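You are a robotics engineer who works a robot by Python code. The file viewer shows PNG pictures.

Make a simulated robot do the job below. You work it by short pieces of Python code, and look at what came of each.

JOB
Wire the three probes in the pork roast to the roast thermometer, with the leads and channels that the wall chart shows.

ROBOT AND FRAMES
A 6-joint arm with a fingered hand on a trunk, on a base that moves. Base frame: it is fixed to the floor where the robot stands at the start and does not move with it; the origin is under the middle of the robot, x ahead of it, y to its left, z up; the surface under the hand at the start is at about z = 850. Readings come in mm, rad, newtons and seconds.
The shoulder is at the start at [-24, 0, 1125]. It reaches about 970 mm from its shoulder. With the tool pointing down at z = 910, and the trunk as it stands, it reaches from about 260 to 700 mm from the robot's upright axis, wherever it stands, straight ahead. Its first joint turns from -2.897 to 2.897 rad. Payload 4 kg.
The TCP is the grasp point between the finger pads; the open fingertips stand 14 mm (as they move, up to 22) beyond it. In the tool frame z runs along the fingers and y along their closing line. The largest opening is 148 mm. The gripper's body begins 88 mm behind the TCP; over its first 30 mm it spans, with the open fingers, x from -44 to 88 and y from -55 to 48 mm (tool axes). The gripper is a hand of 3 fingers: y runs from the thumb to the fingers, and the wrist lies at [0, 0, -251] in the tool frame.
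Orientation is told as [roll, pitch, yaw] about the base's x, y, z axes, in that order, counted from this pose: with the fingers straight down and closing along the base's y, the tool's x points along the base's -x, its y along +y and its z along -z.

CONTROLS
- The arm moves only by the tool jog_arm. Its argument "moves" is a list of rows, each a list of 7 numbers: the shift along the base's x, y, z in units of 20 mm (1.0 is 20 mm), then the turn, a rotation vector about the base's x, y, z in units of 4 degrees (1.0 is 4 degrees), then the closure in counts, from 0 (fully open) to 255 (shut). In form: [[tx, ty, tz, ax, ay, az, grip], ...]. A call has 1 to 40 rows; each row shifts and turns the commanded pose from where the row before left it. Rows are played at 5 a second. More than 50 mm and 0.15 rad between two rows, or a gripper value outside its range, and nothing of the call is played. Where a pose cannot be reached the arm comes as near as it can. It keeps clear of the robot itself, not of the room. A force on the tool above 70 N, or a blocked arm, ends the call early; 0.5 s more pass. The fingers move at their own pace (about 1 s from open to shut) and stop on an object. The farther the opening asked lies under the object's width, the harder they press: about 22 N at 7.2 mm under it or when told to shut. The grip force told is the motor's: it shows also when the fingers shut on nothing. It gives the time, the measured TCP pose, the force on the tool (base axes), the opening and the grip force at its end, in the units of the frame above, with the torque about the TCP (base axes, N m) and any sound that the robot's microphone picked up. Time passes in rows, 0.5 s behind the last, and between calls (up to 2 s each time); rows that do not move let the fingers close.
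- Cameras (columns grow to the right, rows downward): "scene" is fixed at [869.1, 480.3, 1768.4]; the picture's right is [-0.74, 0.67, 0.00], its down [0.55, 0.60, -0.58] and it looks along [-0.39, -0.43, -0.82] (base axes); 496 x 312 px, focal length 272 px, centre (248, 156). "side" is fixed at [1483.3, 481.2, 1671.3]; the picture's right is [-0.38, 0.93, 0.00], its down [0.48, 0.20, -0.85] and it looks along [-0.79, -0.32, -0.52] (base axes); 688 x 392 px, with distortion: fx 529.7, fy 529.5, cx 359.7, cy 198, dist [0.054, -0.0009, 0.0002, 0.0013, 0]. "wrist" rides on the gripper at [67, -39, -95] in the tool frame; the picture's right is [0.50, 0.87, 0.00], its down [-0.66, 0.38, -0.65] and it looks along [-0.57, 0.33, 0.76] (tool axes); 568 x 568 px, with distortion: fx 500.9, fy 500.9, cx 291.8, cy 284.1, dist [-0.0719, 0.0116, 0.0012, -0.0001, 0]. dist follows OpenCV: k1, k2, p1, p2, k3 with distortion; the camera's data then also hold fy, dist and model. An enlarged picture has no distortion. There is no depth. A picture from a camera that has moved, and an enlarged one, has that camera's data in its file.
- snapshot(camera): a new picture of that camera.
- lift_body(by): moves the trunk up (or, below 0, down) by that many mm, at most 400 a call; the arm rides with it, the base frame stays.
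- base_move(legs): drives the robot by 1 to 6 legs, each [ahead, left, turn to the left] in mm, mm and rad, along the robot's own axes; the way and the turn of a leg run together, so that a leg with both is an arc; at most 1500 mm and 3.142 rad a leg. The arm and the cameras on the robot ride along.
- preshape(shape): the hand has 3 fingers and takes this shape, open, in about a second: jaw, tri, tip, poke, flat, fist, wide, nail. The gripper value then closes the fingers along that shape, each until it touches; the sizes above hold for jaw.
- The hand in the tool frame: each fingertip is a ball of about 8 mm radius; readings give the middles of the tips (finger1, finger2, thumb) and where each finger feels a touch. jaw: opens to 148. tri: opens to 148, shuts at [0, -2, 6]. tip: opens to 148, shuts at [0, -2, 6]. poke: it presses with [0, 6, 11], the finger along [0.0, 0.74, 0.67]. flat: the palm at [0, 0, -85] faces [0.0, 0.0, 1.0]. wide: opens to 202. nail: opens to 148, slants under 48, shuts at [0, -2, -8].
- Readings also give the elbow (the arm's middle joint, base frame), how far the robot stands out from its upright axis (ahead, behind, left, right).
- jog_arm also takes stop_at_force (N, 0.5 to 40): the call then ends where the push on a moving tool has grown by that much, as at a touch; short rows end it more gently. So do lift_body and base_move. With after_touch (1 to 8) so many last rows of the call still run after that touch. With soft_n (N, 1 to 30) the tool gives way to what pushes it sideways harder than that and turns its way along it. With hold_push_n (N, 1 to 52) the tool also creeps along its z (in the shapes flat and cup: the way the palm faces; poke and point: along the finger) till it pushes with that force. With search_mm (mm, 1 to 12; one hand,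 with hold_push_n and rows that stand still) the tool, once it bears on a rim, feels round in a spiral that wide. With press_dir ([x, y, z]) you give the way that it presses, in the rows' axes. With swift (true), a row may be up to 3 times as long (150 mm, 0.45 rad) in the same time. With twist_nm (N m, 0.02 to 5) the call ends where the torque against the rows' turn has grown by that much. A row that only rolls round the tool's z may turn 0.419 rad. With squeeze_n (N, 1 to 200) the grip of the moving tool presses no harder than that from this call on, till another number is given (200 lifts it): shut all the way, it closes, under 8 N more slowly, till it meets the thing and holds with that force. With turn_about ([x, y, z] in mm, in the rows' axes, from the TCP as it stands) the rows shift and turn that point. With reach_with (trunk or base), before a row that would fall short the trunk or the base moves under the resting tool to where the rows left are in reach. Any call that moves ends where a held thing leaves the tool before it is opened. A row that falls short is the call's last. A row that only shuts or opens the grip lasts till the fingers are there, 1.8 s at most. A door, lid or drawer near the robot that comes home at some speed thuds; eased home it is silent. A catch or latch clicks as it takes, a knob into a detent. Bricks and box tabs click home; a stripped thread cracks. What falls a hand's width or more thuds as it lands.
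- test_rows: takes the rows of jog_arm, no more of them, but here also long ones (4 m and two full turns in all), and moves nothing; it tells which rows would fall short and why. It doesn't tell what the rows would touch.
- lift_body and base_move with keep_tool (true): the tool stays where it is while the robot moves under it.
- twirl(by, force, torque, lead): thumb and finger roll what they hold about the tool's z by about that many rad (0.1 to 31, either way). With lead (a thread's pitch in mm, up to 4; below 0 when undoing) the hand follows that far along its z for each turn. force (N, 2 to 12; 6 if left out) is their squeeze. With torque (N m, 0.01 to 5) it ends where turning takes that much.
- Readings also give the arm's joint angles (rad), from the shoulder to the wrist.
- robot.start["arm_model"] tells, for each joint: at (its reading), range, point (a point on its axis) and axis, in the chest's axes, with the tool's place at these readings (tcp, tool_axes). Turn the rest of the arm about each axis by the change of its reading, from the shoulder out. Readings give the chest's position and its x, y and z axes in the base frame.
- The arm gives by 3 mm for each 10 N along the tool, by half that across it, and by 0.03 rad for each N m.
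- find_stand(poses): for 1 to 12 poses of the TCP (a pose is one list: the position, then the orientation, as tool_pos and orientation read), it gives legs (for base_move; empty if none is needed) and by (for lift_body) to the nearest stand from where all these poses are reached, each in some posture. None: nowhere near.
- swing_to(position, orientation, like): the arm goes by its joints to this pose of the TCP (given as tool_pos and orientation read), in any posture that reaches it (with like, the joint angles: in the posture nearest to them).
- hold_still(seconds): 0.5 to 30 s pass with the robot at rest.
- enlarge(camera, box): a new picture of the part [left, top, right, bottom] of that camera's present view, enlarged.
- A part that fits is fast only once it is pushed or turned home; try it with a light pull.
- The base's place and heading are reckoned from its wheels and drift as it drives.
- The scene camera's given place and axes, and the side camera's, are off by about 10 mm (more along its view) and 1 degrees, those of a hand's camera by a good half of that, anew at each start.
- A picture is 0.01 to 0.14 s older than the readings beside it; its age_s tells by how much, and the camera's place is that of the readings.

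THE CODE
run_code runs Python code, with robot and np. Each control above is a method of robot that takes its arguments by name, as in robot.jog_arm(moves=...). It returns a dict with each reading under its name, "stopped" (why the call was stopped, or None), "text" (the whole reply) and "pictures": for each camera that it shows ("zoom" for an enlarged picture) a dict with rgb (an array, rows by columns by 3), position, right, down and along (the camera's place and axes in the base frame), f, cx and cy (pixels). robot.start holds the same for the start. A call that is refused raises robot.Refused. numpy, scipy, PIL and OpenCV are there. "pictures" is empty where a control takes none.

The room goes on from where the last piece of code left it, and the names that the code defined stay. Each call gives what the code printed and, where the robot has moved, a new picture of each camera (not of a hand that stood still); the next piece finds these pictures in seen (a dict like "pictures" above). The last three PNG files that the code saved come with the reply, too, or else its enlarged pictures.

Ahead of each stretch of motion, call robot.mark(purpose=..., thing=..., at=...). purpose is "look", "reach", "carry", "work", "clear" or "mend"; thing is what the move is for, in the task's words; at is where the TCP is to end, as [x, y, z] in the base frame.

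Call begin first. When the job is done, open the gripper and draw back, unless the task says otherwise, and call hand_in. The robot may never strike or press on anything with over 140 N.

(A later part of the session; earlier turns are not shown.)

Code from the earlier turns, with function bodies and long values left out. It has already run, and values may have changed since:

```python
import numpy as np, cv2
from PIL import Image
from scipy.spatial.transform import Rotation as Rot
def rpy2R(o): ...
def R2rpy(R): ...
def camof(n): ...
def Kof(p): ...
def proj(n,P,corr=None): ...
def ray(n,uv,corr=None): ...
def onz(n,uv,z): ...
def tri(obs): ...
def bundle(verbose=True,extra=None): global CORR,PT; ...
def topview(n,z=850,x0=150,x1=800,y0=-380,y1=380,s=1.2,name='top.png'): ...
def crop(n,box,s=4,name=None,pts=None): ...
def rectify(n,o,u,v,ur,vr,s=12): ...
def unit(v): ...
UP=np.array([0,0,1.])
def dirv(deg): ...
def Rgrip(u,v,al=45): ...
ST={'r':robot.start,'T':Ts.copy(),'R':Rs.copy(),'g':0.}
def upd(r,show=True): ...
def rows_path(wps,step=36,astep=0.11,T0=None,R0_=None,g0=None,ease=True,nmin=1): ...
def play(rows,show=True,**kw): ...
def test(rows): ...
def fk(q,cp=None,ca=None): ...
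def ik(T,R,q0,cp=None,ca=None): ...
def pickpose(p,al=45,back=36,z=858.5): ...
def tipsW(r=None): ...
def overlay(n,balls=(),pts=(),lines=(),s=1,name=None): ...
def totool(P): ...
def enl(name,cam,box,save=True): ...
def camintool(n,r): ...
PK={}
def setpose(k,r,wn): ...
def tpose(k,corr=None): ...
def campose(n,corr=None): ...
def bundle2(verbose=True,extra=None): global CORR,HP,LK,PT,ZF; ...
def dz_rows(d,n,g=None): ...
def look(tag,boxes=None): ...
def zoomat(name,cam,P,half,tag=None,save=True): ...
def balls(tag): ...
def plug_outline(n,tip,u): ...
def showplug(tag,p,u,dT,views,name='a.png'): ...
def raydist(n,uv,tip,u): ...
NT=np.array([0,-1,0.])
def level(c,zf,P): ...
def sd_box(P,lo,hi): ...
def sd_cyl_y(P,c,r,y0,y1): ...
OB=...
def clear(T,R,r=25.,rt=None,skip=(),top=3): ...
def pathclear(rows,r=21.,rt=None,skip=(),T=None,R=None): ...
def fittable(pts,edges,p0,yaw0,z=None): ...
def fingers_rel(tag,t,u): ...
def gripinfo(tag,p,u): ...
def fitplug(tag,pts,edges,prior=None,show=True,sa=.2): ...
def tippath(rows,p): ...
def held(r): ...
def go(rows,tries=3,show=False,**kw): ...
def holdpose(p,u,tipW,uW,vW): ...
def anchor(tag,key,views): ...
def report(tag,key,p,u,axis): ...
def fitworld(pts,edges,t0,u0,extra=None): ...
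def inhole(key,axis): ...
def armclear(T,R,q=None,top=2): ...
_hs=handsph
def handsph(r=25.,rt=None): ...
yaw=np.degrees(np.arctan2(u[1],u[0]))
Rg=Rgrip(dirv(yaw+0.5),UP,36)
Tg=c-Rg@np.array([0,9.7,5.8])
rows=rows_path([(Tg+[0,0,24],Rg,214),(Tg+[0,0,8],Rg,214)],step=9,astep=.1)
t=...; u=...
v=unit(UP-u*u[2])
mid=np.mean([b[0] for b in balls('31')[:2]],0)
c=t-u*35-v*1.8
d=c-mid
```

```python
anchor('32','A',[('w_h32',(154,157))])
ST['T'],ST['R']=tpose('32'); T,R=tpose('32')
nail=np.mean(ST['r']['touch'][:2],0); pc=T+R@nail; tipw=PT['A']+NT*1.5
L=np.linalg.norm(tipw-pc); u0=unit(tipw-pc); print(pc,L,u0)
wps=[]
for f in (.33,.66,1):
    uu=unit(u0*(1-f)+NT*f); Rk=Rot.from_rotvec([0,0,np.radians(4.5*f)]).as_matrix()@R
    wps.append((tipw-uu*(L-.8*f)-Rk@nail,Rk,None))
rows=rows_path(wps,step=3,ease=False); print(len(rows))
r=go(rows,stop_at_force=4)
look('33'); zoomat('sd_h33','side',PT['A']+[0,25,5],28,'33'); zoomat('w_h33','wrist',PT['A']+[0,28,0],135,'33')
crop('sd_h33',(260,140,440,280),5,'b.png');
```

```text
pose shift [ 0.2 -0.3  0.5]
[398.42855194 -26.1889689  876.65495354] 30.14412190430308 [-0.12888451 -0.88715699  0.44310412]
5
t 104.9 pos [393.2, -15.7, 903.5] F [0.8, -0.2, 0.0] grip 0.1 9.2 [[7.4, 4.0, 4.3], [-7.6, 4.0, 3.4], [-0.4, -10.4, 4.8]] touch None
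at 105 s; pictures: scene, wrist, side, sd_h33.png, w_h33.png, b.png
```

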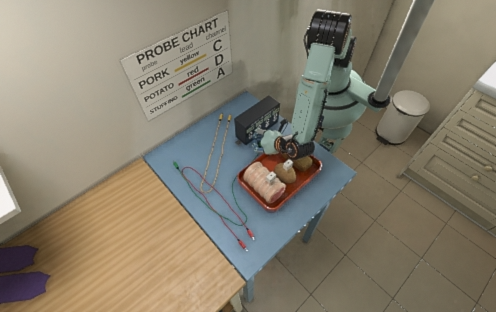

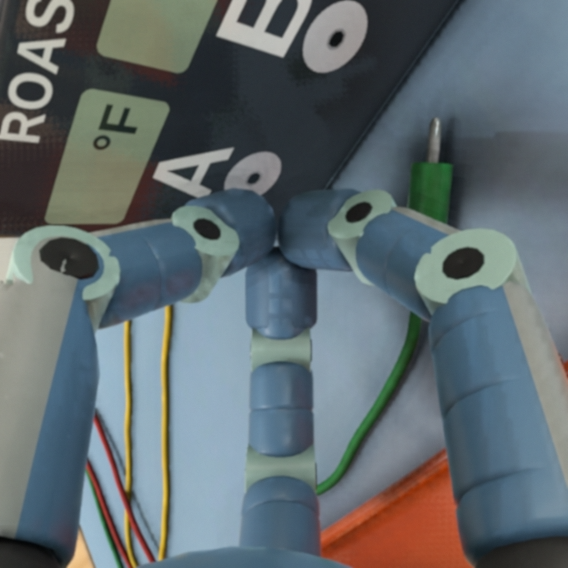

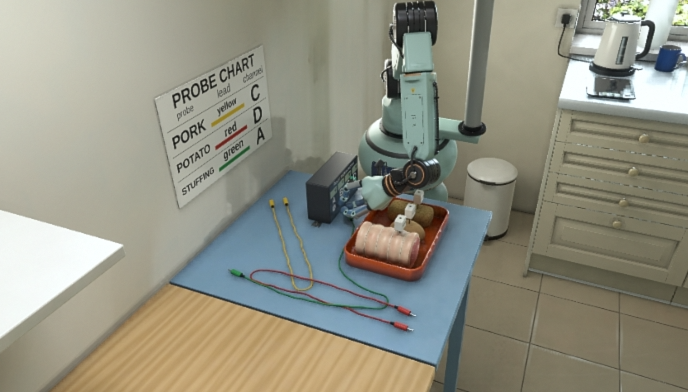

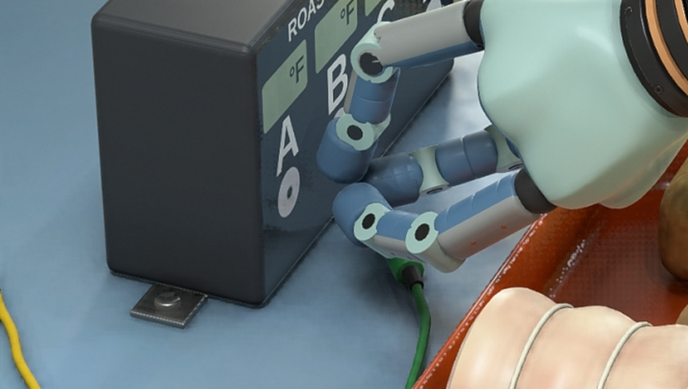

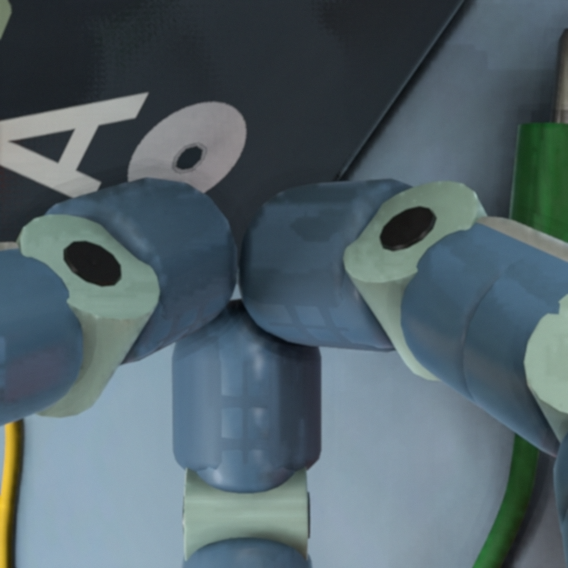

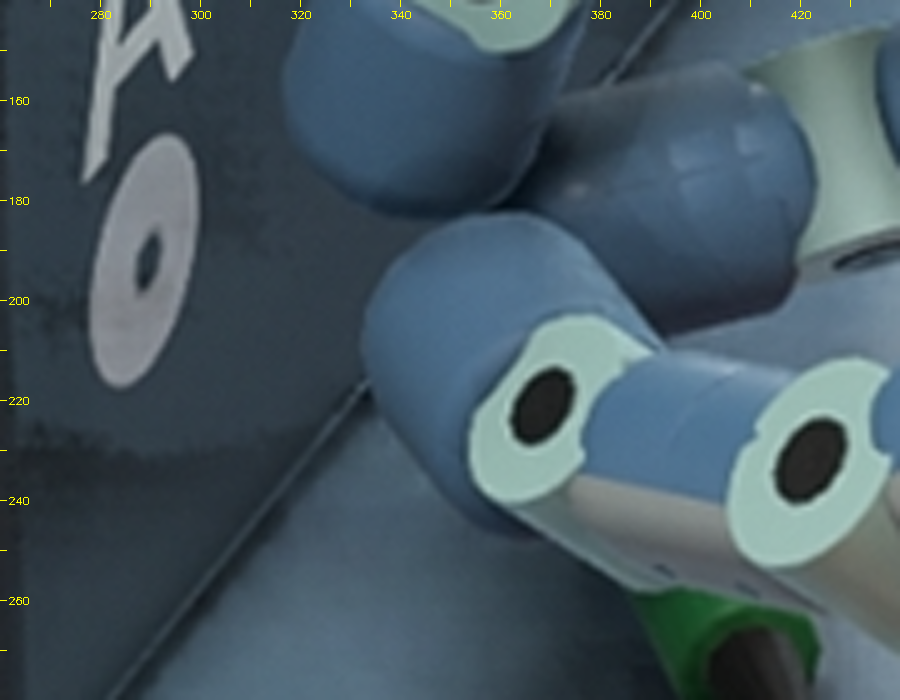

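```python
enl('w_h33b','wrist',[340,90,560,310]); PK['w_h33b']='33'
enl('sd_tab','side',[165,145,500,370]); topview('sd_tab',852,name='b.png')
t=onz('w_33',(436,118),ZF); j=onz('sd_h33',(416,286),ZF); yaw=np.degrees(np.arctan2(*(t-j)[[1,0]])); print(t,j,yaw)
t,yaw=fittable([('w_33',(436,118),0),('sd_h33',(416,286),51.5)],[('w_33',(412,170),6),('w_33',(452,170),6),('w_33',(448,215),6)],t,yaw)
u=dirv(yaw); res=[]
for back in (20,24,28,32,36):
  for al in range(40,91,5):
    for yw in range(-180,-88,5):
        if abs(yw-yaw)>42: continue
        R=Rgrip(dirv(yw),UP,al); c=t-u*back; c[2]=859
        rr=15.5/np.cos(np.radians(yw-yaw))/.866
        T=c-R@np.array([0,rr/2,5.7]); cl=clear(T,R,rr,top=2)
        res.append((cl[0][0],back,al,yw,round(float(rr),1),cl))
for al in range(40,91,5):
    for b in sorted(x for x in res if x[2]==al)[::-1][:2]: print(b)
```

```text
[350.89201129 -30.99591791 856.49016219] [390.63246232   1.01277986 856.49016219] -141.1505109522424
tip [ 350.6  -30.8 -141.3] cost 1.5
(-3.9, 24, 40, -165, 19.6, [(-3.9, 'tray', 'f1mid'), (-3.4, 'therm', 'f2mid')])
(-4.4, 20, 40, -160, 18.9, [(-4.4, 'tray', 'f1prox'), (-1.2, 'therm', 'f2mid')])
(-3.1, 20, 45, -160, 18.9, [(-3.1, 'tray', 'f1mid'), (-2.0, 'therm', 'f2mid')])
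(-3.3, 20, 45, -100, 23.8, [(-3.3, 'tray', 'f1prox'), (0.3, 'therm', 'tdist')])
(-1.8, 20, 50, -100, 23.8, [(-1.8, 'therm', 'tdist'), (0.3, 'tray', 'f1prox')])
(-2.0, 24, 50, -100, 23.8, [(-2.0, 'tray', 'f1prox'), (0.7, 'therm', 'tdist')])
(0.7, 28, 55, -100, 23.8, [(0.7, 'tray', 'f1mid'), (0.8, 'therm', 'tmid')])
(0.1, 24, 55, -105, 22.2, [(0.1, 'therm', 'tmid'), (0.2, 'tray', 'f1mid')])
(-1.0, 36, 60, -100, 23.8, [(-1.0, 'tray', 'f1mid'), (-0.6, 'therm', 'tmid')])
(-1.4, 20, 60, -155, 18.4, [(-1.4, 'tray', 'f1mid'), (-0.3, 'therm', 'f2mid')])
(0.4, 20, 65, -150, 18.1, [(0.4, 'tray', 'f1mid'), (2.9, 'therm', 'f2mid')])
(-0.0, 20, 65, -140, 17.9, [(-0.0, 'tray', 'f1mid'), (0.9, 'therm', 'tmid')])
(1.4, 24, 70, -150, 18.1, [(1.4, 'tray', 'f1mid'), (2.1, 'therm', 'palm')])
(1.3, 24, 70, -145, 17.9, [(1.3, 'tray', 'f1mid'), (2.4, 'therm', 'tmid')])
(1.4, 28, 75, -145, 17.9, [(1.4, 'therm', 'palm'), (2.5, 'tray', 'f1mid')])
(0.6, 32, 75, -140, 17.9, [(0.6, 'tray', 'f1mid'), (1.2, 'therm', 'tmid')])
(0.5, 36, 80, -140, 17.9, [(0.5, 'therm', 'tmid'), (1.0, 'tray', 'f1mid')])
(0.4, 36, 80, -145, 17.9, [(0.4, 'tray', 'f1mid'), (0.8, 'therm', 'palm')])
(-4.2, 36, 85, -165, 19.6, [(-4.2, 'therm', 'palm'), (1.7, 'tray', 'f1mid')])
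(-4.4, 36, 85, -140, 17.9, [(-4.4, 'therm', 'palm'), (3.6, 'tray', 'f1mid')])
(-6.7, 36, 90, -165, 19.6, [(-6.7, 'therm', 'palm'), (3.1, 'tray', 'f1mid')])
(-7.5, 36, 90, -170, 20.4, [(-7.5, 'therm', 'f2mid'), (3.0, 'tray', 'f1mid')])
at 105 s; pictures: w_h33b.png, sd_tab.png, b.png
```

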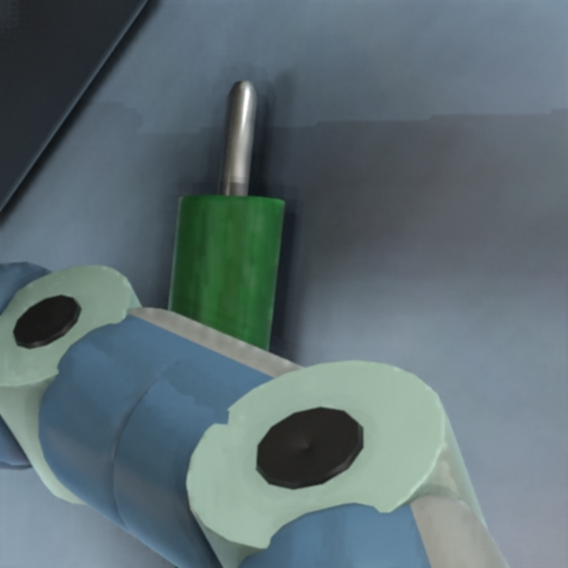

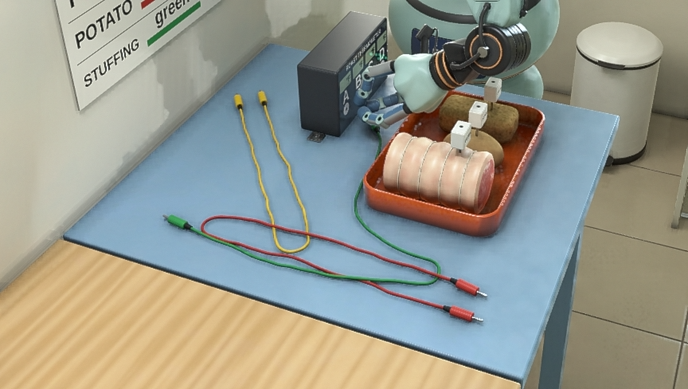

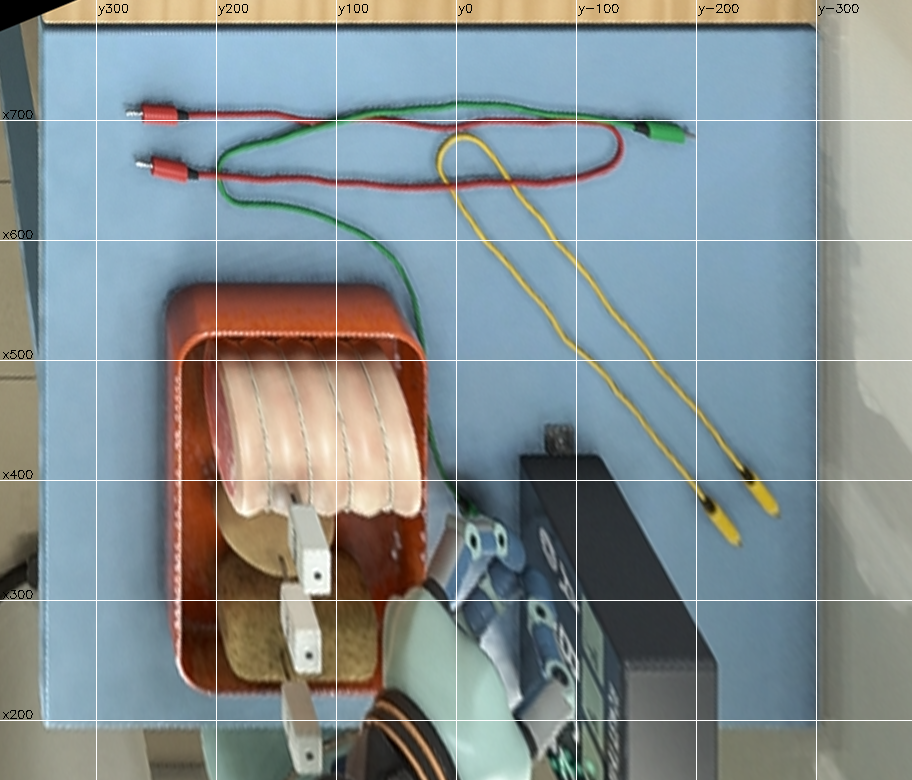

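```python
res=[]
for back in (24,26,27,28,29,30):
  for al in range(52,80,2):
    for yw in range(-156,-98,2):
        if abs(yw-yaw)>40: continue
        R=Rgrip(dirv(yw),UP,al); c=t-u*back; c[2]=859
        rr=15.3/np.cos(np.radians(yw-yaw))/.866
        T=c-R@np.array([0,rr/2,5.7]); cl=clear(T,R,rr,top=2)
        res.append((cl[0][0],back,al,yw,round(float(rr),1),cl))
for yw in range(-156,-98,4):
    for b in sorted(x for x in res if x[3]==yw)[::-1][:1]: print(b)
```

```text
(0.9, 29, 72, -156, 18.3, [(0.9, 'tray', 'f1mid'), (1.0, 'therm', 'palm')])
(1.3, 27, 72, -152, 18.0, [(1.3, 'therm', 'palm'), (1.6, 'tray', 'f1mid')])
(1.8, 26, 72, -148, 17.8, [(1.8, 'tray', 'f1mid'), (2.3, 'therm', 'palm')])
(2.0, 28, 74, -144, 17.7, [(2.0, 'therm', 'tmid'), (2.2, 'tray', 'f1mid')])
(1.0, 28, 72, -140, 17.7, [(1.0, 'therm', 'tmid'), (1.2, 'tray', 'f1mid')])
(0.1, 30, 72, -136, 17.7, [(0.1, 'therm', 'tmid'), (0.7, 'tray', 'f1mid')])
(-0.4, 30, 70, -132, 17.9, [(-0.4, 'therm', 'tmid'), (-0.4, 'tray', 'f1mid')])
(-1.3, 29, 68, -128, 18.2, [(-1.3, 'therm', 'tmid'), (-1.0, 'tray', 'f1mid')])
(-1.8, 28, 66, -124, 18.5, [(-1.8, 'therm', 'tmid'), (-1.4, 'tray', 'f1mid')])
(-2.0, 24, 62, -120, 19.0, [(-2.0, 'therm', 'tmid'), (-1.5, 'tray', 'f1mid')])
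(-1.7, 24, 60, -116, 19.5, [(-1.7, 'tray', 'f1mid'), (-1.4, 'therm', 'tmid')])
(-1.5, 24, 58, -112, 20.3, [(-1.5, 'tray', 'f1mid'), (-0.7, 'therm', 'tmid')])
(-0.9, 24, 56, -108, 21.1, [(-0.9, 'tray', 'f1mid'), (0.2, 'therm', 'tmid')])
(0.0, 26, 56, -104, 22.2, [(0.0, 'therm', 'tmid'), (0.0, 'tray', 'f1mid')])
at 105 s; pictures: none, as the robot has not moved
```

```python
ST['T'],ST['R']=tpose('33'); AL=74
Rg=Rgrip(dirv(-144),UP,74); c=t-u*28; c[2]=859; Tg=c-Rg@np.array([0,8.9,5.7]); print(Tg,armclear(Tg,Rg))
Rm=Rgrip(dirv(-115),UP,54)
rows=rows_path([([382,-4,915],Rm,225),(Tg+[0,7,36],Rg,220),(Tg+[0,3.5,18],Rg,220)],step=12,astep=.11)
print(len(rows),pathclear(rows,18)); test(rows)
for dz in (18,12,8,4,0): print(dz,clear(Tg+[0,dz/6,dz],Rg,17.7))
```

```text
[366.76298263 -17.36767191 866.93236413] ([(31.5, 'therm'), (84.2, 'pork')], np.float64(0.0))
clearance [(12.6, 'tray', 'f1mid', 0), (14.9, 'tray', 'f1mid', 1), (17.2, 'tray', 'f1mid', 2), (18.6, 'tray', 'f1mid', 3), (19.6, 'tray', 'f1dist', 4), (19.6, 'tray', 'f1dist', 5), (19.2, 'tray', 'f1dist', 6), (16.7, 'therm', 'tmid', 7), (14.0, 'therm', 'tmid', 8), (11.7, 'therm', 'tmid', 9), (9.6, 'therm', 'tmid', 10), (7.8, 'therm', 'tmid', 11), (6.2, 'therm', 'tmid', 12), (5.3, 'therm', 'tmid', 13)]
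14 (5.3, 'therm', 'tmid', 13)
every row is in reach
fingertips at the last pose, as now bent (base frame): [[365.0, -7.0, 880.0], [374.0, -19.0, 880.0], [358.0, -21.0, 883.0]]
18 [(4.9, 'therm', 'tmid'), (9.9, 'tray', 'f1mid'), (36.8, 'stuffing', 'f1mid')]
12 [(3.9, 'therm', 'tmid'), (6.9, 'tray', 'f1mid'), (36.6, 'stuffing', 'f1mid')]
8 [(3.3, 'therm', 'tmid'), (5.5, 'tray', 'f1mid'), (36.8, 'stuffing', 'f1mid')]
4 [(2.6, 'therm', 'tmid'), (3.4, 'tray', 'f1mid'), (37.4, 'stuffing', 'f1mid')]
0 [(1.9, 'therm', 'tmid'), (2.3, 'tray', 'f1mid'), (38.1, 'stuffing', 'f1mid')]
at 105 s; pictures: scene, wrist, side
```

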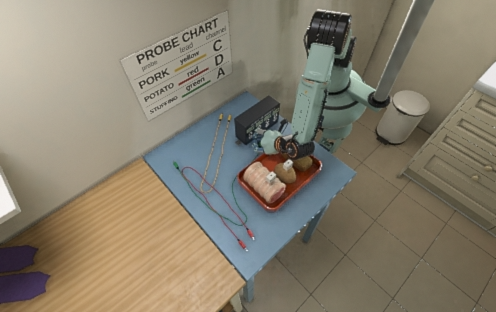

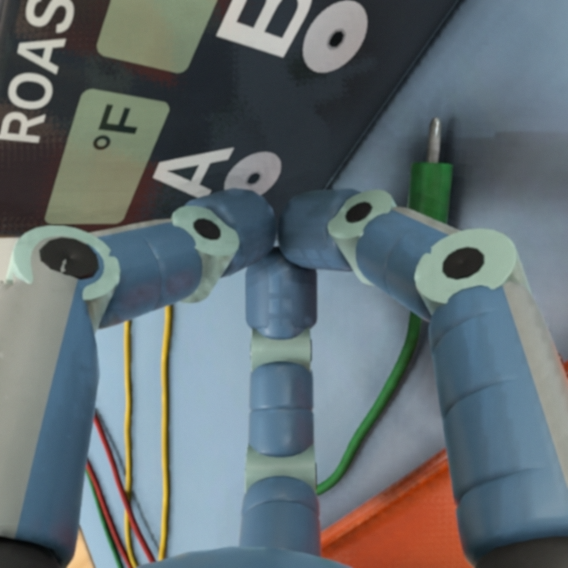

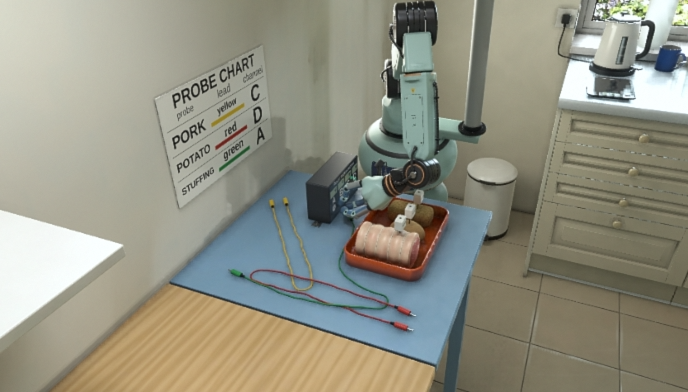

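```python
robot.mark(purpose='mend',thing='fallen green plug',at=list(map(float,Tg)))
for w in rows: w[6]=220
r=go(rows); look('34'); T,R=tpose('34'); print(Tg-T)
zoomat('w_h34','wrist',T+[-8,-6,-20],140,'34'); zoomat('sd_h34','side',T+[0,0,30],45)
overlay('w_h34',balls('34'),[t],plug_outline('w_h34',t,u),name='w_h34.png');
```

```text
t 108.2 pos [368.2, -13.6, 885.2] F [0.4, 0.9, 0.0] grip 0.1 20.7 [[15.8, 8.3, 6.7], [-16.0, 8.8, 5.7], [0.1, -18.1, 5.7]] touch None 
[ -0.91106971  -2.71538841 -17.84789596]
at 108 s; pictures: scene, wrist, side, sd_h34.png, w_h34.png
```

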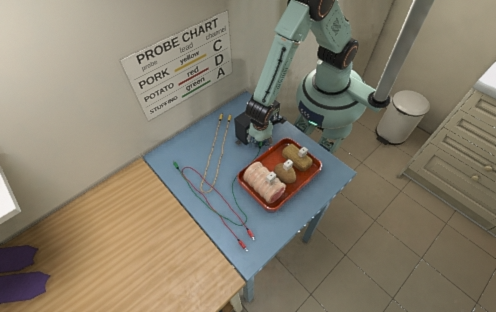

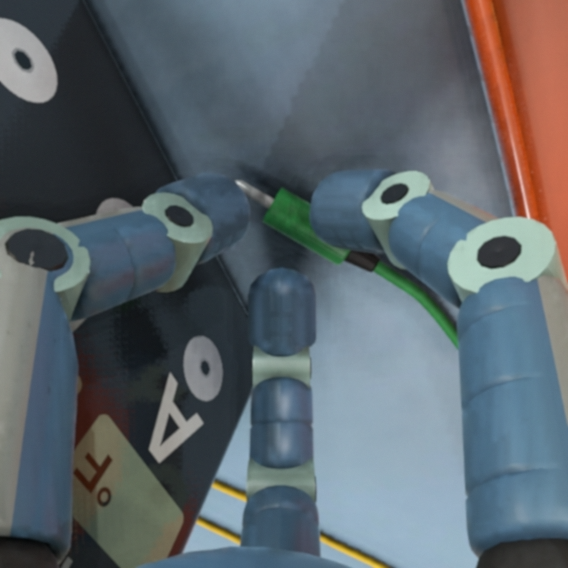

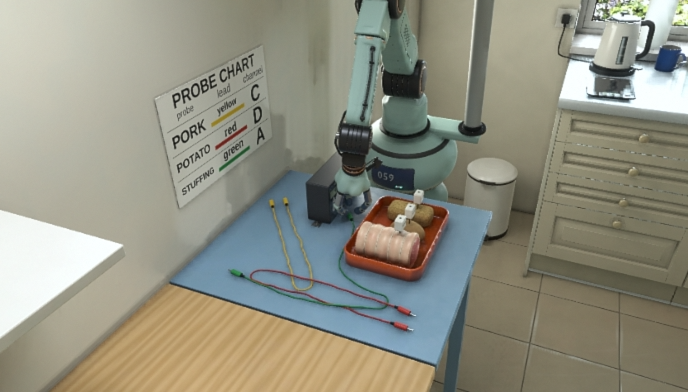

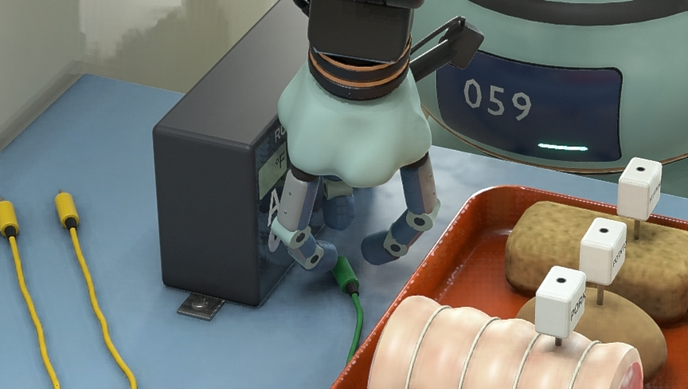

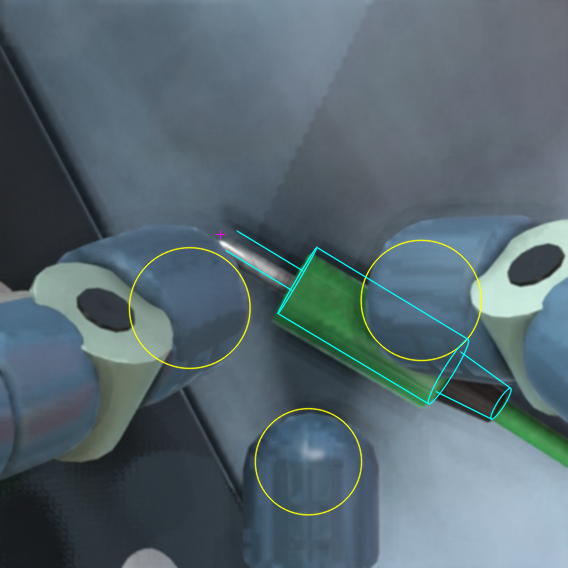

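```python
d=Tg-T+[0.5,-0.4,0]
r=go(dz_rows([d[0]*.6,d[1]*.6,-10],3)+dz_rows([d[0]*.4,d[1]*.4,-5],2)+dz_rows([0,0,-4.5],3),stop_at_force=3)
look('35'); T,R=tpose('35'); print(T,[b[0].round(1) for b in balls('35')])
zoomat('w_h35','wrist',T+[0,0,-8],130,'35'); zoomat('sd_h35','side',T,28)
```

```text
STOPPED stopped in row 8: the force on the tool changed by as much as was asked; the commanded pose now lies on the row's line, as far along as the tool got
t 110.5 pos [366.0, -17.5, 866.8] F [0.2, -0.5, 1.4] grip 0.1 21.1 [[15.8, 8.3, 6.7], [-16.0, 8.8, 5.7], [0.1, -18.1, 5.7]] touch [[12.7, 11.7, 14.8], [-11.5, 12.0, 14.3], None] 
[366.36739726 -17.63823487 866.69720819] [array([362. ,  -1.3, 858. ]), array([381.3, -26.5, 858.8]), array([351. , -28.7, 866.2])]
at 111 s; pictures: scene, wrist, side, w_h35.png, sd_h35.png
```

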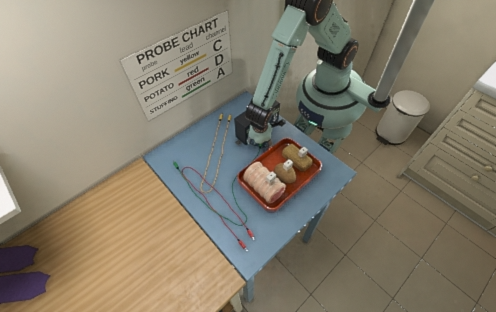

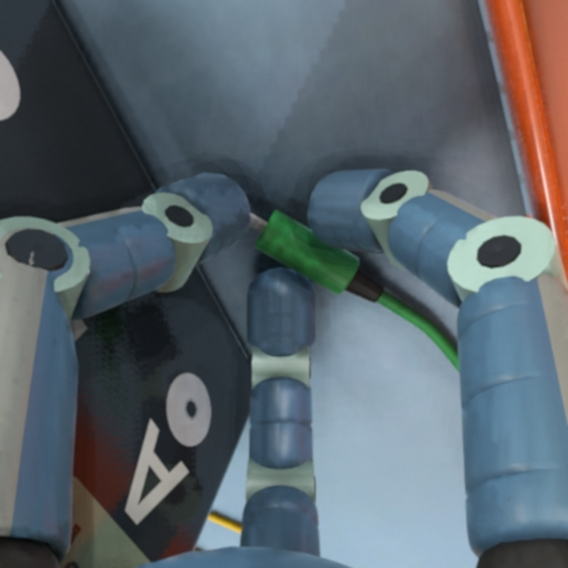

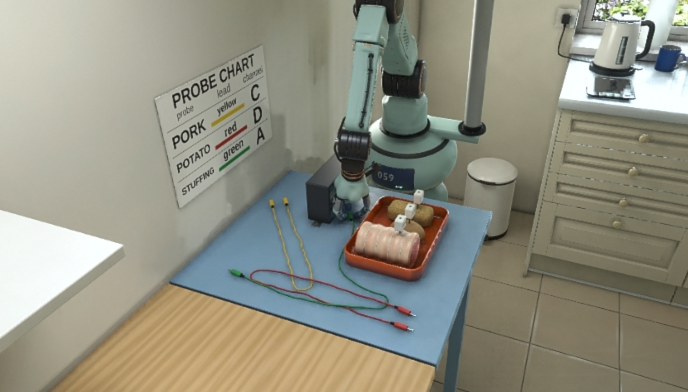

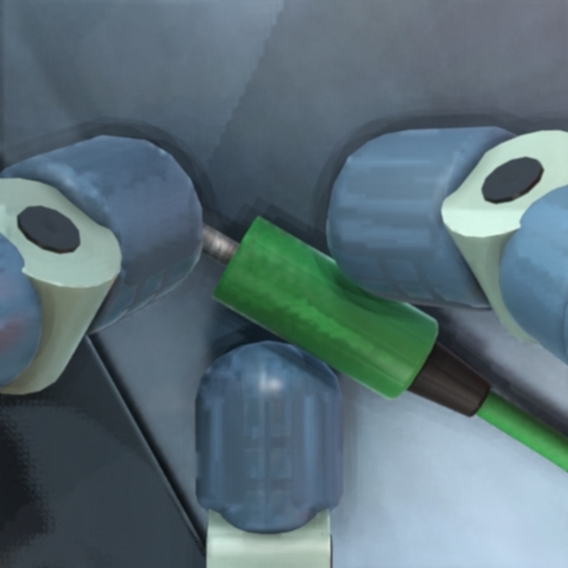

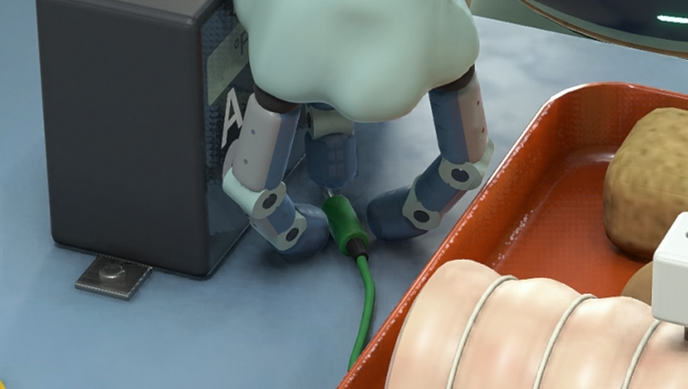

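```python
r=go([[0,0,-0.4/20,0,0,0,228],[0,0,-0.6/20,0,0,0,236],[0,0,-0.8/20,0,0,0,245],[0,0,0,0,0,0,246]],squeeze_n=10)
look('36'); T,R=tpose('36'); print(T,[b[0].round(1) for b in balls('36')])
zoomat('w_h36','wrist',T+[0,0,-8],130,'36'); zoomat('sd_h36','side',T,28)
```

```text
t 112.2 pos [367.1, -16.9, 866.7] F [0.2, -0.3, 3.7] grip 9.6 15.2 [[10.0, 3.0, 3.2], [-10.0, 4.3, 3.8], [0.4, -7.3, 1.1]] touch [[5.5, 4.0, 8.5], [-6.2, 5.7, 8.8], [1.0, -3.1, 4.9]] 
[367.25425537 -16.91550379 866.951226  ] [array([363. ,  -7.7, 863. ]), array([375.6, -23.2, 862.1]), array([361.1, -20.9, 867.9])]
at 112 s; pictures: scene, wrist, side, w_h36.png, sd_h36.png
```

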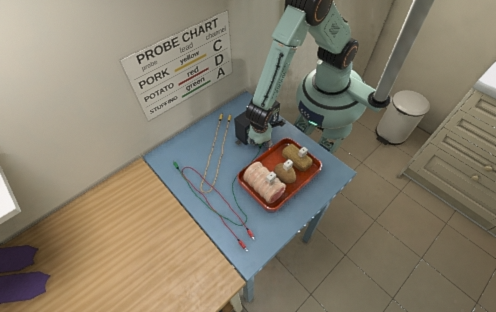

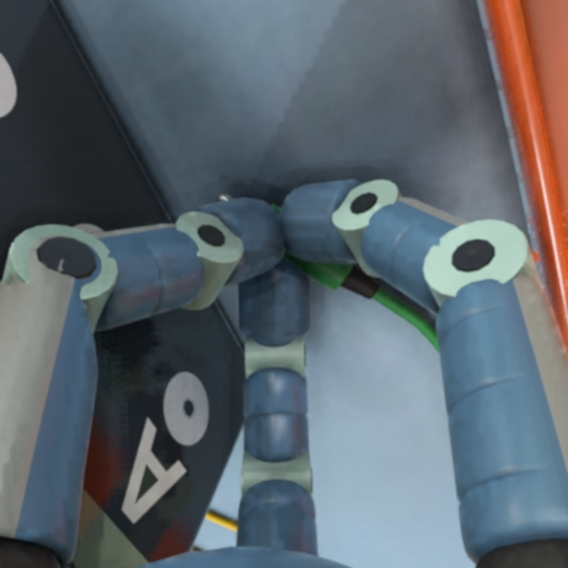

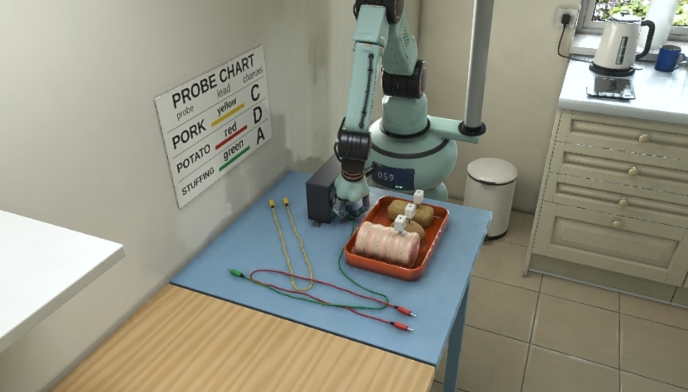

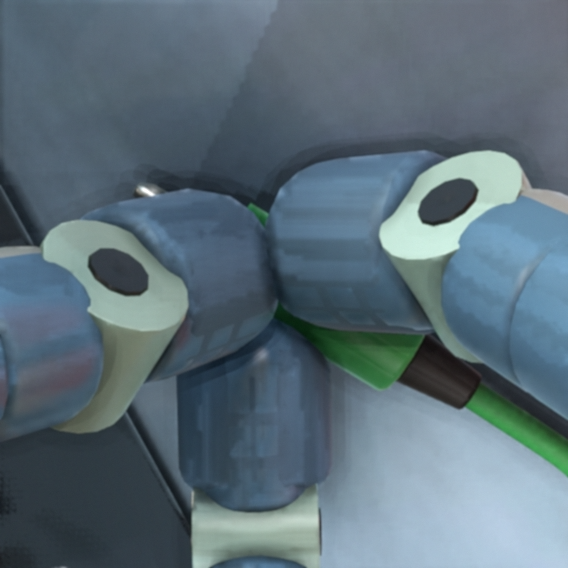

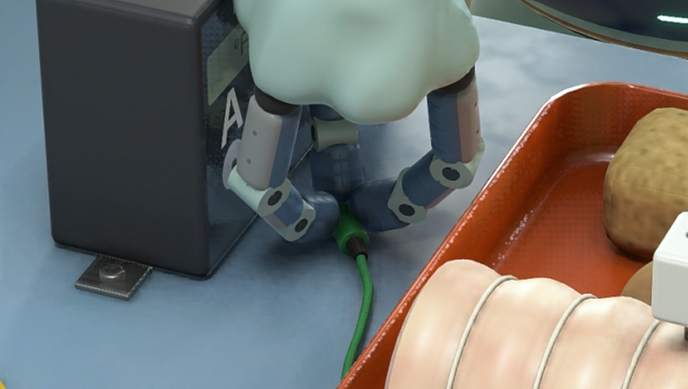

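```python
ST['T'],ST['R']=tpose('36')
Rg=Rgrip(dirv(-150),UP,72)
rows=rows_path([(ST['T']+[8,2.5,2.5],None,None),([440,-13,869.5],None,None),([468,-22,869.5],Rg,None),([484,-42,869.3],Rg,None)],step=14,astep=.09)
print(len(rows),pathclear(rows,11,7))
robot.mark(purpose='mend',thing='fallen green plug',at=[484,-42,869])
r=go(rows); look('37'); T,R=tpose('37')
zoomat('w_h37','wrist',T+[0,0,-8],130,'37'); zoomat('sd_h37','side',T,28)
```

```text
clearance [(3.7, 'tray', 'f1mid', 0), (3.1, 'tray', 'f1mid', 1), (2.6, 'tray', 'f1mid', 2), (2.3, 'tray', 'f1mid', 3), (2.2, 'tray', 'f1mid', 4), (2.1, 'tray', 'f1mid', 5), (2.1, 'tray', 'f1mid', 6), (4.8, 'tray', 'f1mid', 7), (8.6, 'tray', 'f1mid', 8), (15.2, 'tray', 'f1mid', 9), (22.2, 'tray', 'f1mid', 10), (26.3, 'tray', 'f1mid', 11)]
12 (2.1, 'tray', 'f1mid', 5)
t 114.9 pos [483.1, -43.1, 866.5] F [-0.5, -0.3, 0.2] grip 10.0 15.3 [[10.0, 3.0, 3.2], [-9.6, 3.0, 2.8], [-0.1, -8.1, 2.4]] touch [[5.6, 4.3, 9.5], [-5.5, 4.9, 9.1], None]
at 115 s; pictures: scene, wrist, side, w_h37.png, sd_h37.png
```

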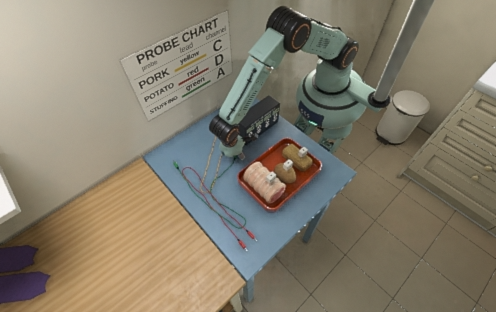

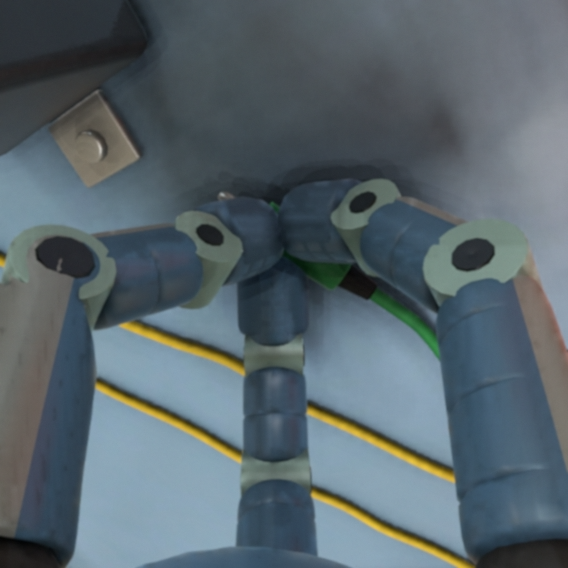

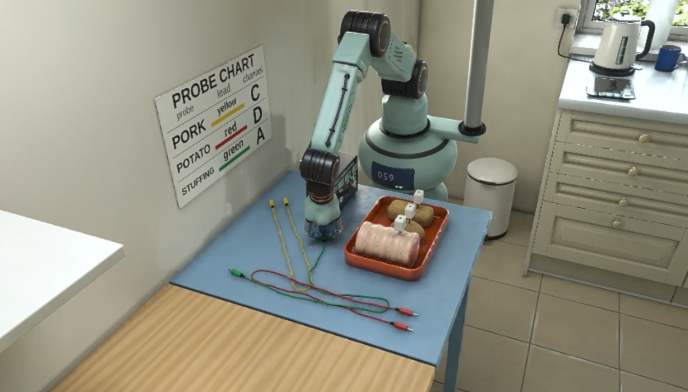

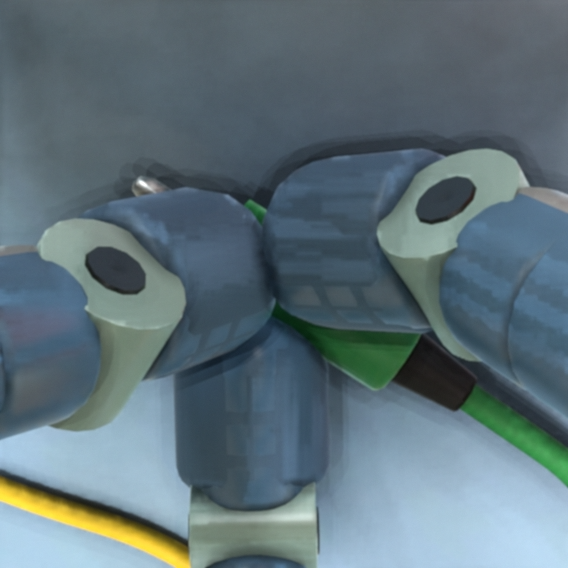

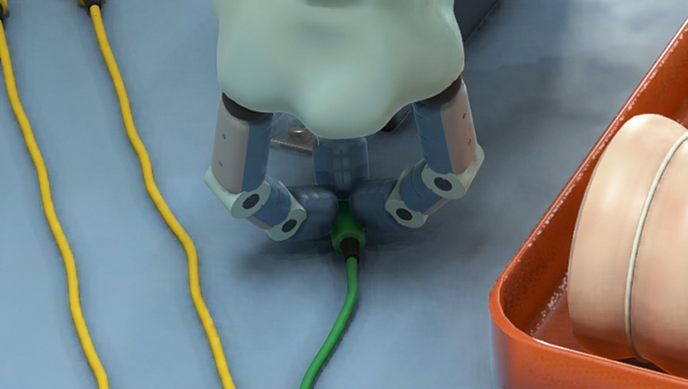

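```python
ST['T'],ST['R']=tpose('37'); T,R=tpose('37'); AL=57
pc=T+R@np.array([0,3,3.]); Rg=Rgrip(dirv(-153),UP,57); c=pc-dirv(-150)*7; c[2]=859.8
Tg=c-Rg@np.array([0,9,5.8]); print(Tg-T)
rows=[[0,0,0.5/20,0,0,0,217]]+rows_path([(Tg,Rg,217)],astep=.09,nmin=3,ease=False,T0=T+[0,0,.5],g0=217)
r=go(rows); look('38'); T,R=tpose('38'); print([b[0].round(1) for b in balls('38')])
zoomat('w_h38','wrist',T+[0,0,-8],130,'38')
```

```text
[3.8196755  2.50982786 2.70108472]
t 116.8 pos [487.6, -39.8, 869.3] F [0.0, 0.3, 0.0] grip 0.0 21.1 [[16.4, 9.9, 6.1], [-16.4, 10.4, 5.8], [0.8, -19.0, 5.8]] touch None 
[array([484.4, -22.9, 859.5]), array([499.8, -51.9, 859.7]), array([470. , -47.6, 875.6])]
at 117 s; pictures: scene, wrist, side, w_h38.png
```

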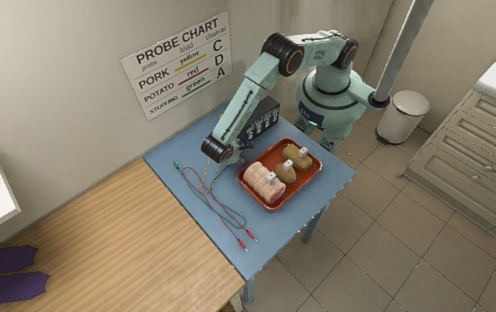

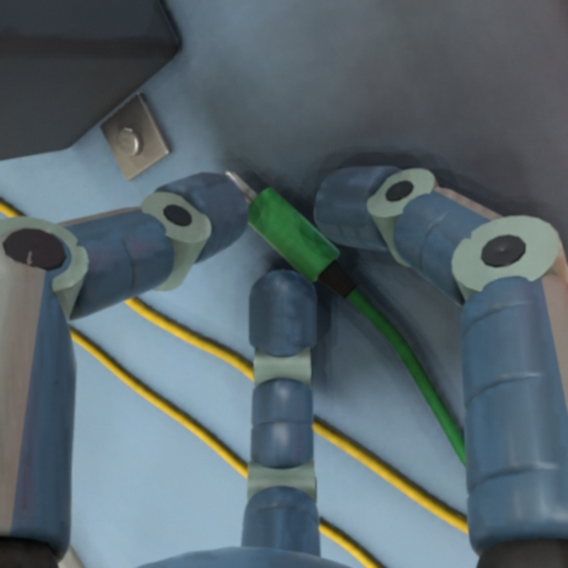

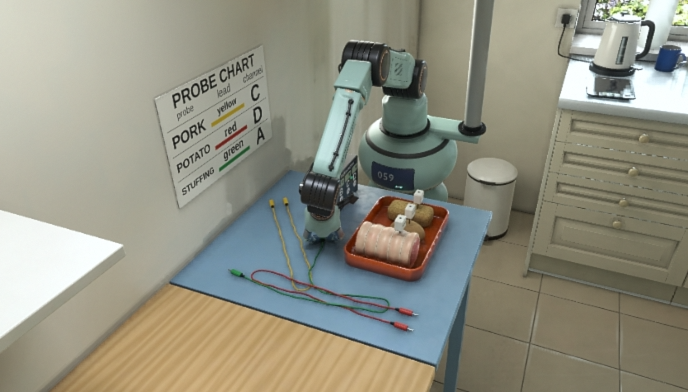

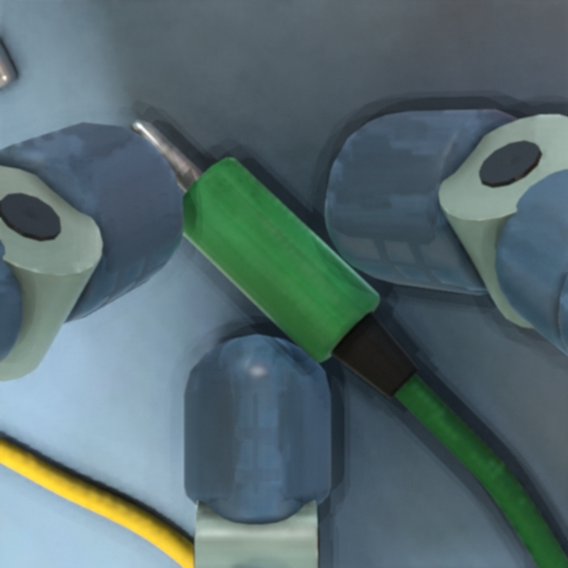

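```python
t,yaw=fittable([('w_h38',(134,123),0),('w_h38',(405,385),51.5)],[('w_h38',(260,182),6),('w_h38',(360,276),6),('w_h38',(200,250),6),('w_h38',(300,344),6)],T+[-30,-18,0],-152)
fingers_rel('38',t,dirv(yaw))
```

```text
tip [ 459.4  -54.2 -155.1] cost 0.6
  back 35.9 left -17.8 up 3.0
  back 37.6 left 14.9 up 3.2
  back 12.4 left -1.5 up 19.1
at 117 s; pictures: none, as the robot has not moved
```

```python
l=dirv(yaw+90)*1.4+dirv(yaw)*0.3
r=go([[l[0]/20,l[1]/20,-0.7/20,0,0,-0.5,217],[0,0,-0.5/20,0,0,0,226],[0,0,-0.7/20,0,0,0,235],[0,0,-0.9/20,0,0,0,245],[0,0,0,0,0,0,246]],squeeze_n=10)
look('39')
robot.mark(purpose='carry',thing='green lead, first plug to channel A',at=[395,-8,902])
r=go(dz_rows([0,0,4],2)+dz_rows([0,0,8],2)); look('40'); T,R=tpose('40')
zoomat('w_h40','wrist',T+[0,0,-8],130,'40')
Image.fromarray(np.hstack([crop(n,(180,110,430,400),2) for n in ('w_39','w_40')])).save('a.png')
```

```text
t 123.6 pos [488.5, -42.5, 867.4] F [-0.2, -0.5, -0.2] grip 10.1 16.1 [[9.5, 3.3, 3.3], [-11.6, 2.6, 2.9], [-0.3, -7.7, 2.0]] touch [[5.6, 4.2, 8.7], [-5.4, 4.3, 9.4], None] 
t 124.8 pos [488.7, -41.5, 878.9] F [0.4, -0.3, 0.7] grip 10.0 16.1 [[9.5, 3.3, 3.3], [-11.6, 2.6, 2.9], [-0.3, -7.7, 2.0]] touch [[4.6, 5.1, 9.0], [-6.5, 5.1, 9.6], None]
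at 125 s; pictures: scene, wrist, side, w_h40.png, a.png
```

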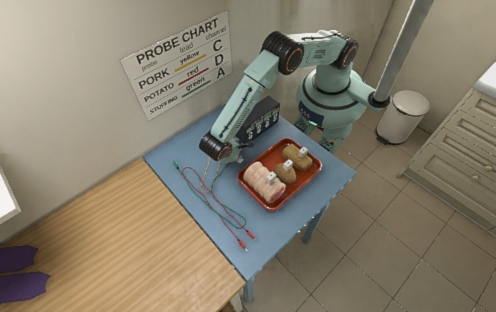

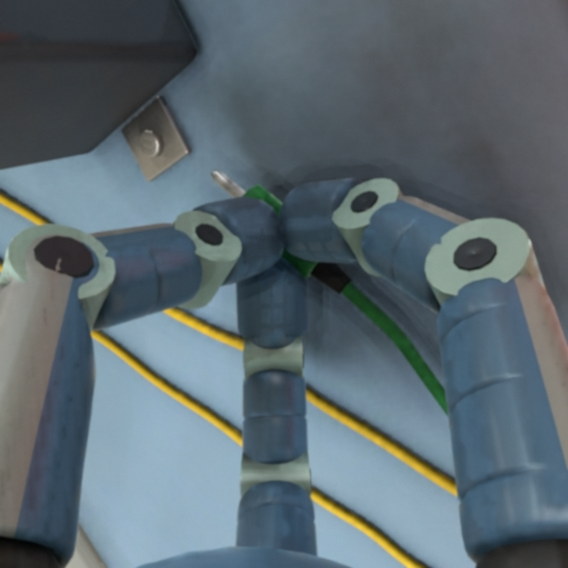

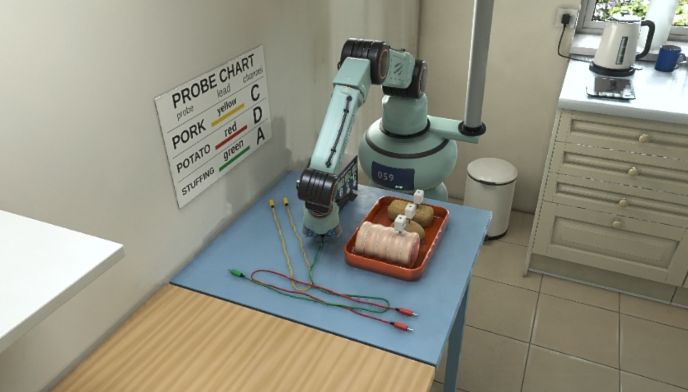

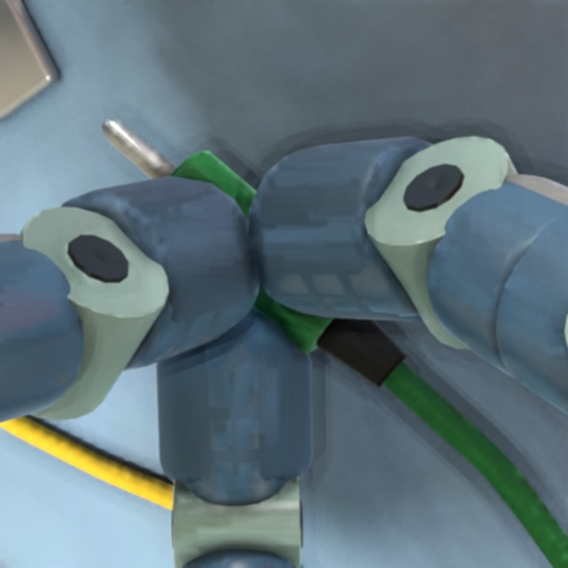

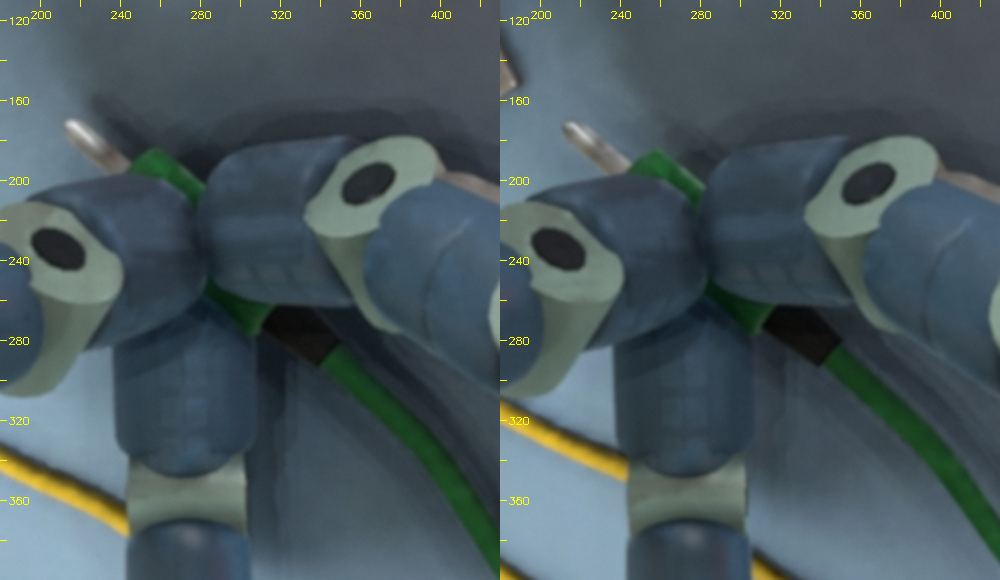

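```python
AL=58
p,u,dT=fitplug('40',[('w_h40',(105,123),0),('w_h40',(393,374),51.5)],[('w_h40',(230,166),6),('w_h40',(290,335),6),('w_h40',(135,166),1.75),('w_h40',(148,150),1.75)],prior=(np.array([-1,-24,28.]),unit([0,-.848,.53])),sa=.04)
gripinfo('40',p,u)
ST['T'],ST['R']=tpose('40')
Tg,Rg=holdpose(p,u,PT['A']-NT*7,NT,UP); print(Tg,R2rpy(Rg),clear(Tg,Rg,11,7),'home',clear(Tg+NT*21,Rg,11,7))
Ra=Rot.from_rotvec([0,0,np.radians(-32)]).as_matrix()@Rg; Rb=Rot.from_rotvec([0,0,np.radians(-6)]).as_matrix()@Rg
rows=rows_path([([478,-24,905],Ra,None),([440,-4,908],Rb,None),(Tg,Rg,None)],step=16,astep=.1)
print(len(rows),pathclear(rows,11,7)); tippath(rows,p)
if pathclear(rows,11,7)[0]>3:
    r=go(rows); look('41')
    zoomat('w_h41','wrist',PT['A']+[0,26,0],130,'41'); zoomat('sd_h41','side',PT['A']+[0,25,5],28,'41')
    crop('sd_h41',(260,140,440,280),5,'b.png');
```

```text
tip [ -0.9 -22.8  26.3] u [-0.001 -0.867  0.497] alpha 60.2 side -0.1 dT [0. 0. 0.] cost 16.9 sd [0.4 0.2 0.6] [0.9 1.4]
  back 34.1 up 6.9 side 10.3
  back 33.7 up 7.6 side -10.8
  back 25.2 up 13.5 side 0.5
[393.72864541 -11.55947614 901.42313557] [-5.20674067e-01  2.22044605e-16 -1.25954497e-03] [(14.2, 'therm', 'tmid'), (26.0, 'tray', 'f1mid'), (37.3, 'pork', 'f2mid')] home [(-6.8, 'therm', 'tmid'), (40.9, 'tray', 'f1mid'), (50.5, 'tab', 'f2dist')]
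clearance [(23.8, 'tray', 'f1mid', 0), (23.6, 'tray', 'f1mid', 1), (24.5, 'tray', 'f1mid', 2), (22.8, 'pork', 'f1prox', 3), (20.5, 'pork', 'f1prox', 4), (19.2, 'pork', 'f1prox', 5), (19.3, 'pork', 'f1prox', 6), (20.4, 'pork', 'f1prox', 7), (22.9, 'pork', 'palm', 8), (23.5, 'tray', 'f1mid', 9), (17.6, 'pork', 'f2prox', 10), (15.2, 'pork', 'f2prox', 11), (18.4, 'pork', 'f2prox', 12), (18.5, 'therm', 'tmid', 13), (15.9, 'therm', 'tmid', 14), (14.2, 'therm', 'tmid', 15)]
16 (14.2, 'therm', 'tmid', 15)
tip [(26.0, 'tab'), (28.0, 'tab'), (32.0, 'tab'), (36.0, 'tab'), (40.0, 'tab'), (42.0, 'therm'), (42.0, 'therm'), (41.0, 'therm'), (38.0, 'therm'), (33.0, 'therm'), (28.0, 'therm'), (23.0, 'therm'), (15.0, 'therm'), (11.0, 'therm'), (9.0, 'therm'), (7.0, 'therm')]
clearance [(23.8, 'tray', 'f1mid', 0), (23.6, 'tray', 'f1mid', 1), (24.5, 'tray', 'f1mid', 2), (22.8, 'pork', 'f1prox', 3), (20.5, 'pork', 'f1prox', 4), (19.2, 'pork', 'f1prox', 5), (19.3, 'pork', 'f1prox', 6), (20.4, 'pork', 'f1prox', 7), (22.9, 'pork', 'palm', 8), (23.5, 'tray', 'f1mid', 9), (17.6, 'pork', 'f2prox', 10), (15.2, 'pork', 'f2prox', 11), (18.4, 'pork', 'f2prox', 12), (18.5, 'therm', 'tmid', 13), (15.9, 'therm', 'tmid', 14), (14.2, 'therm', 'tmid', 15)]
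t 128.5 pos [393.2, -10.2, 903.7] F [0.3, -1.0, -0.7] grip 10.2 16.1 [[9.5, 3.3, 3.3], [-11.6, 2.6, 2.9], [-0.3, -7.7, 2.0]] touch [[5.0, 4.4, 9.0], [-5.7, 4.9, 10.4], None]
at 128 s; pictures: scene, wrist, side, w_h41.png, sd_h41.png, b.png
```

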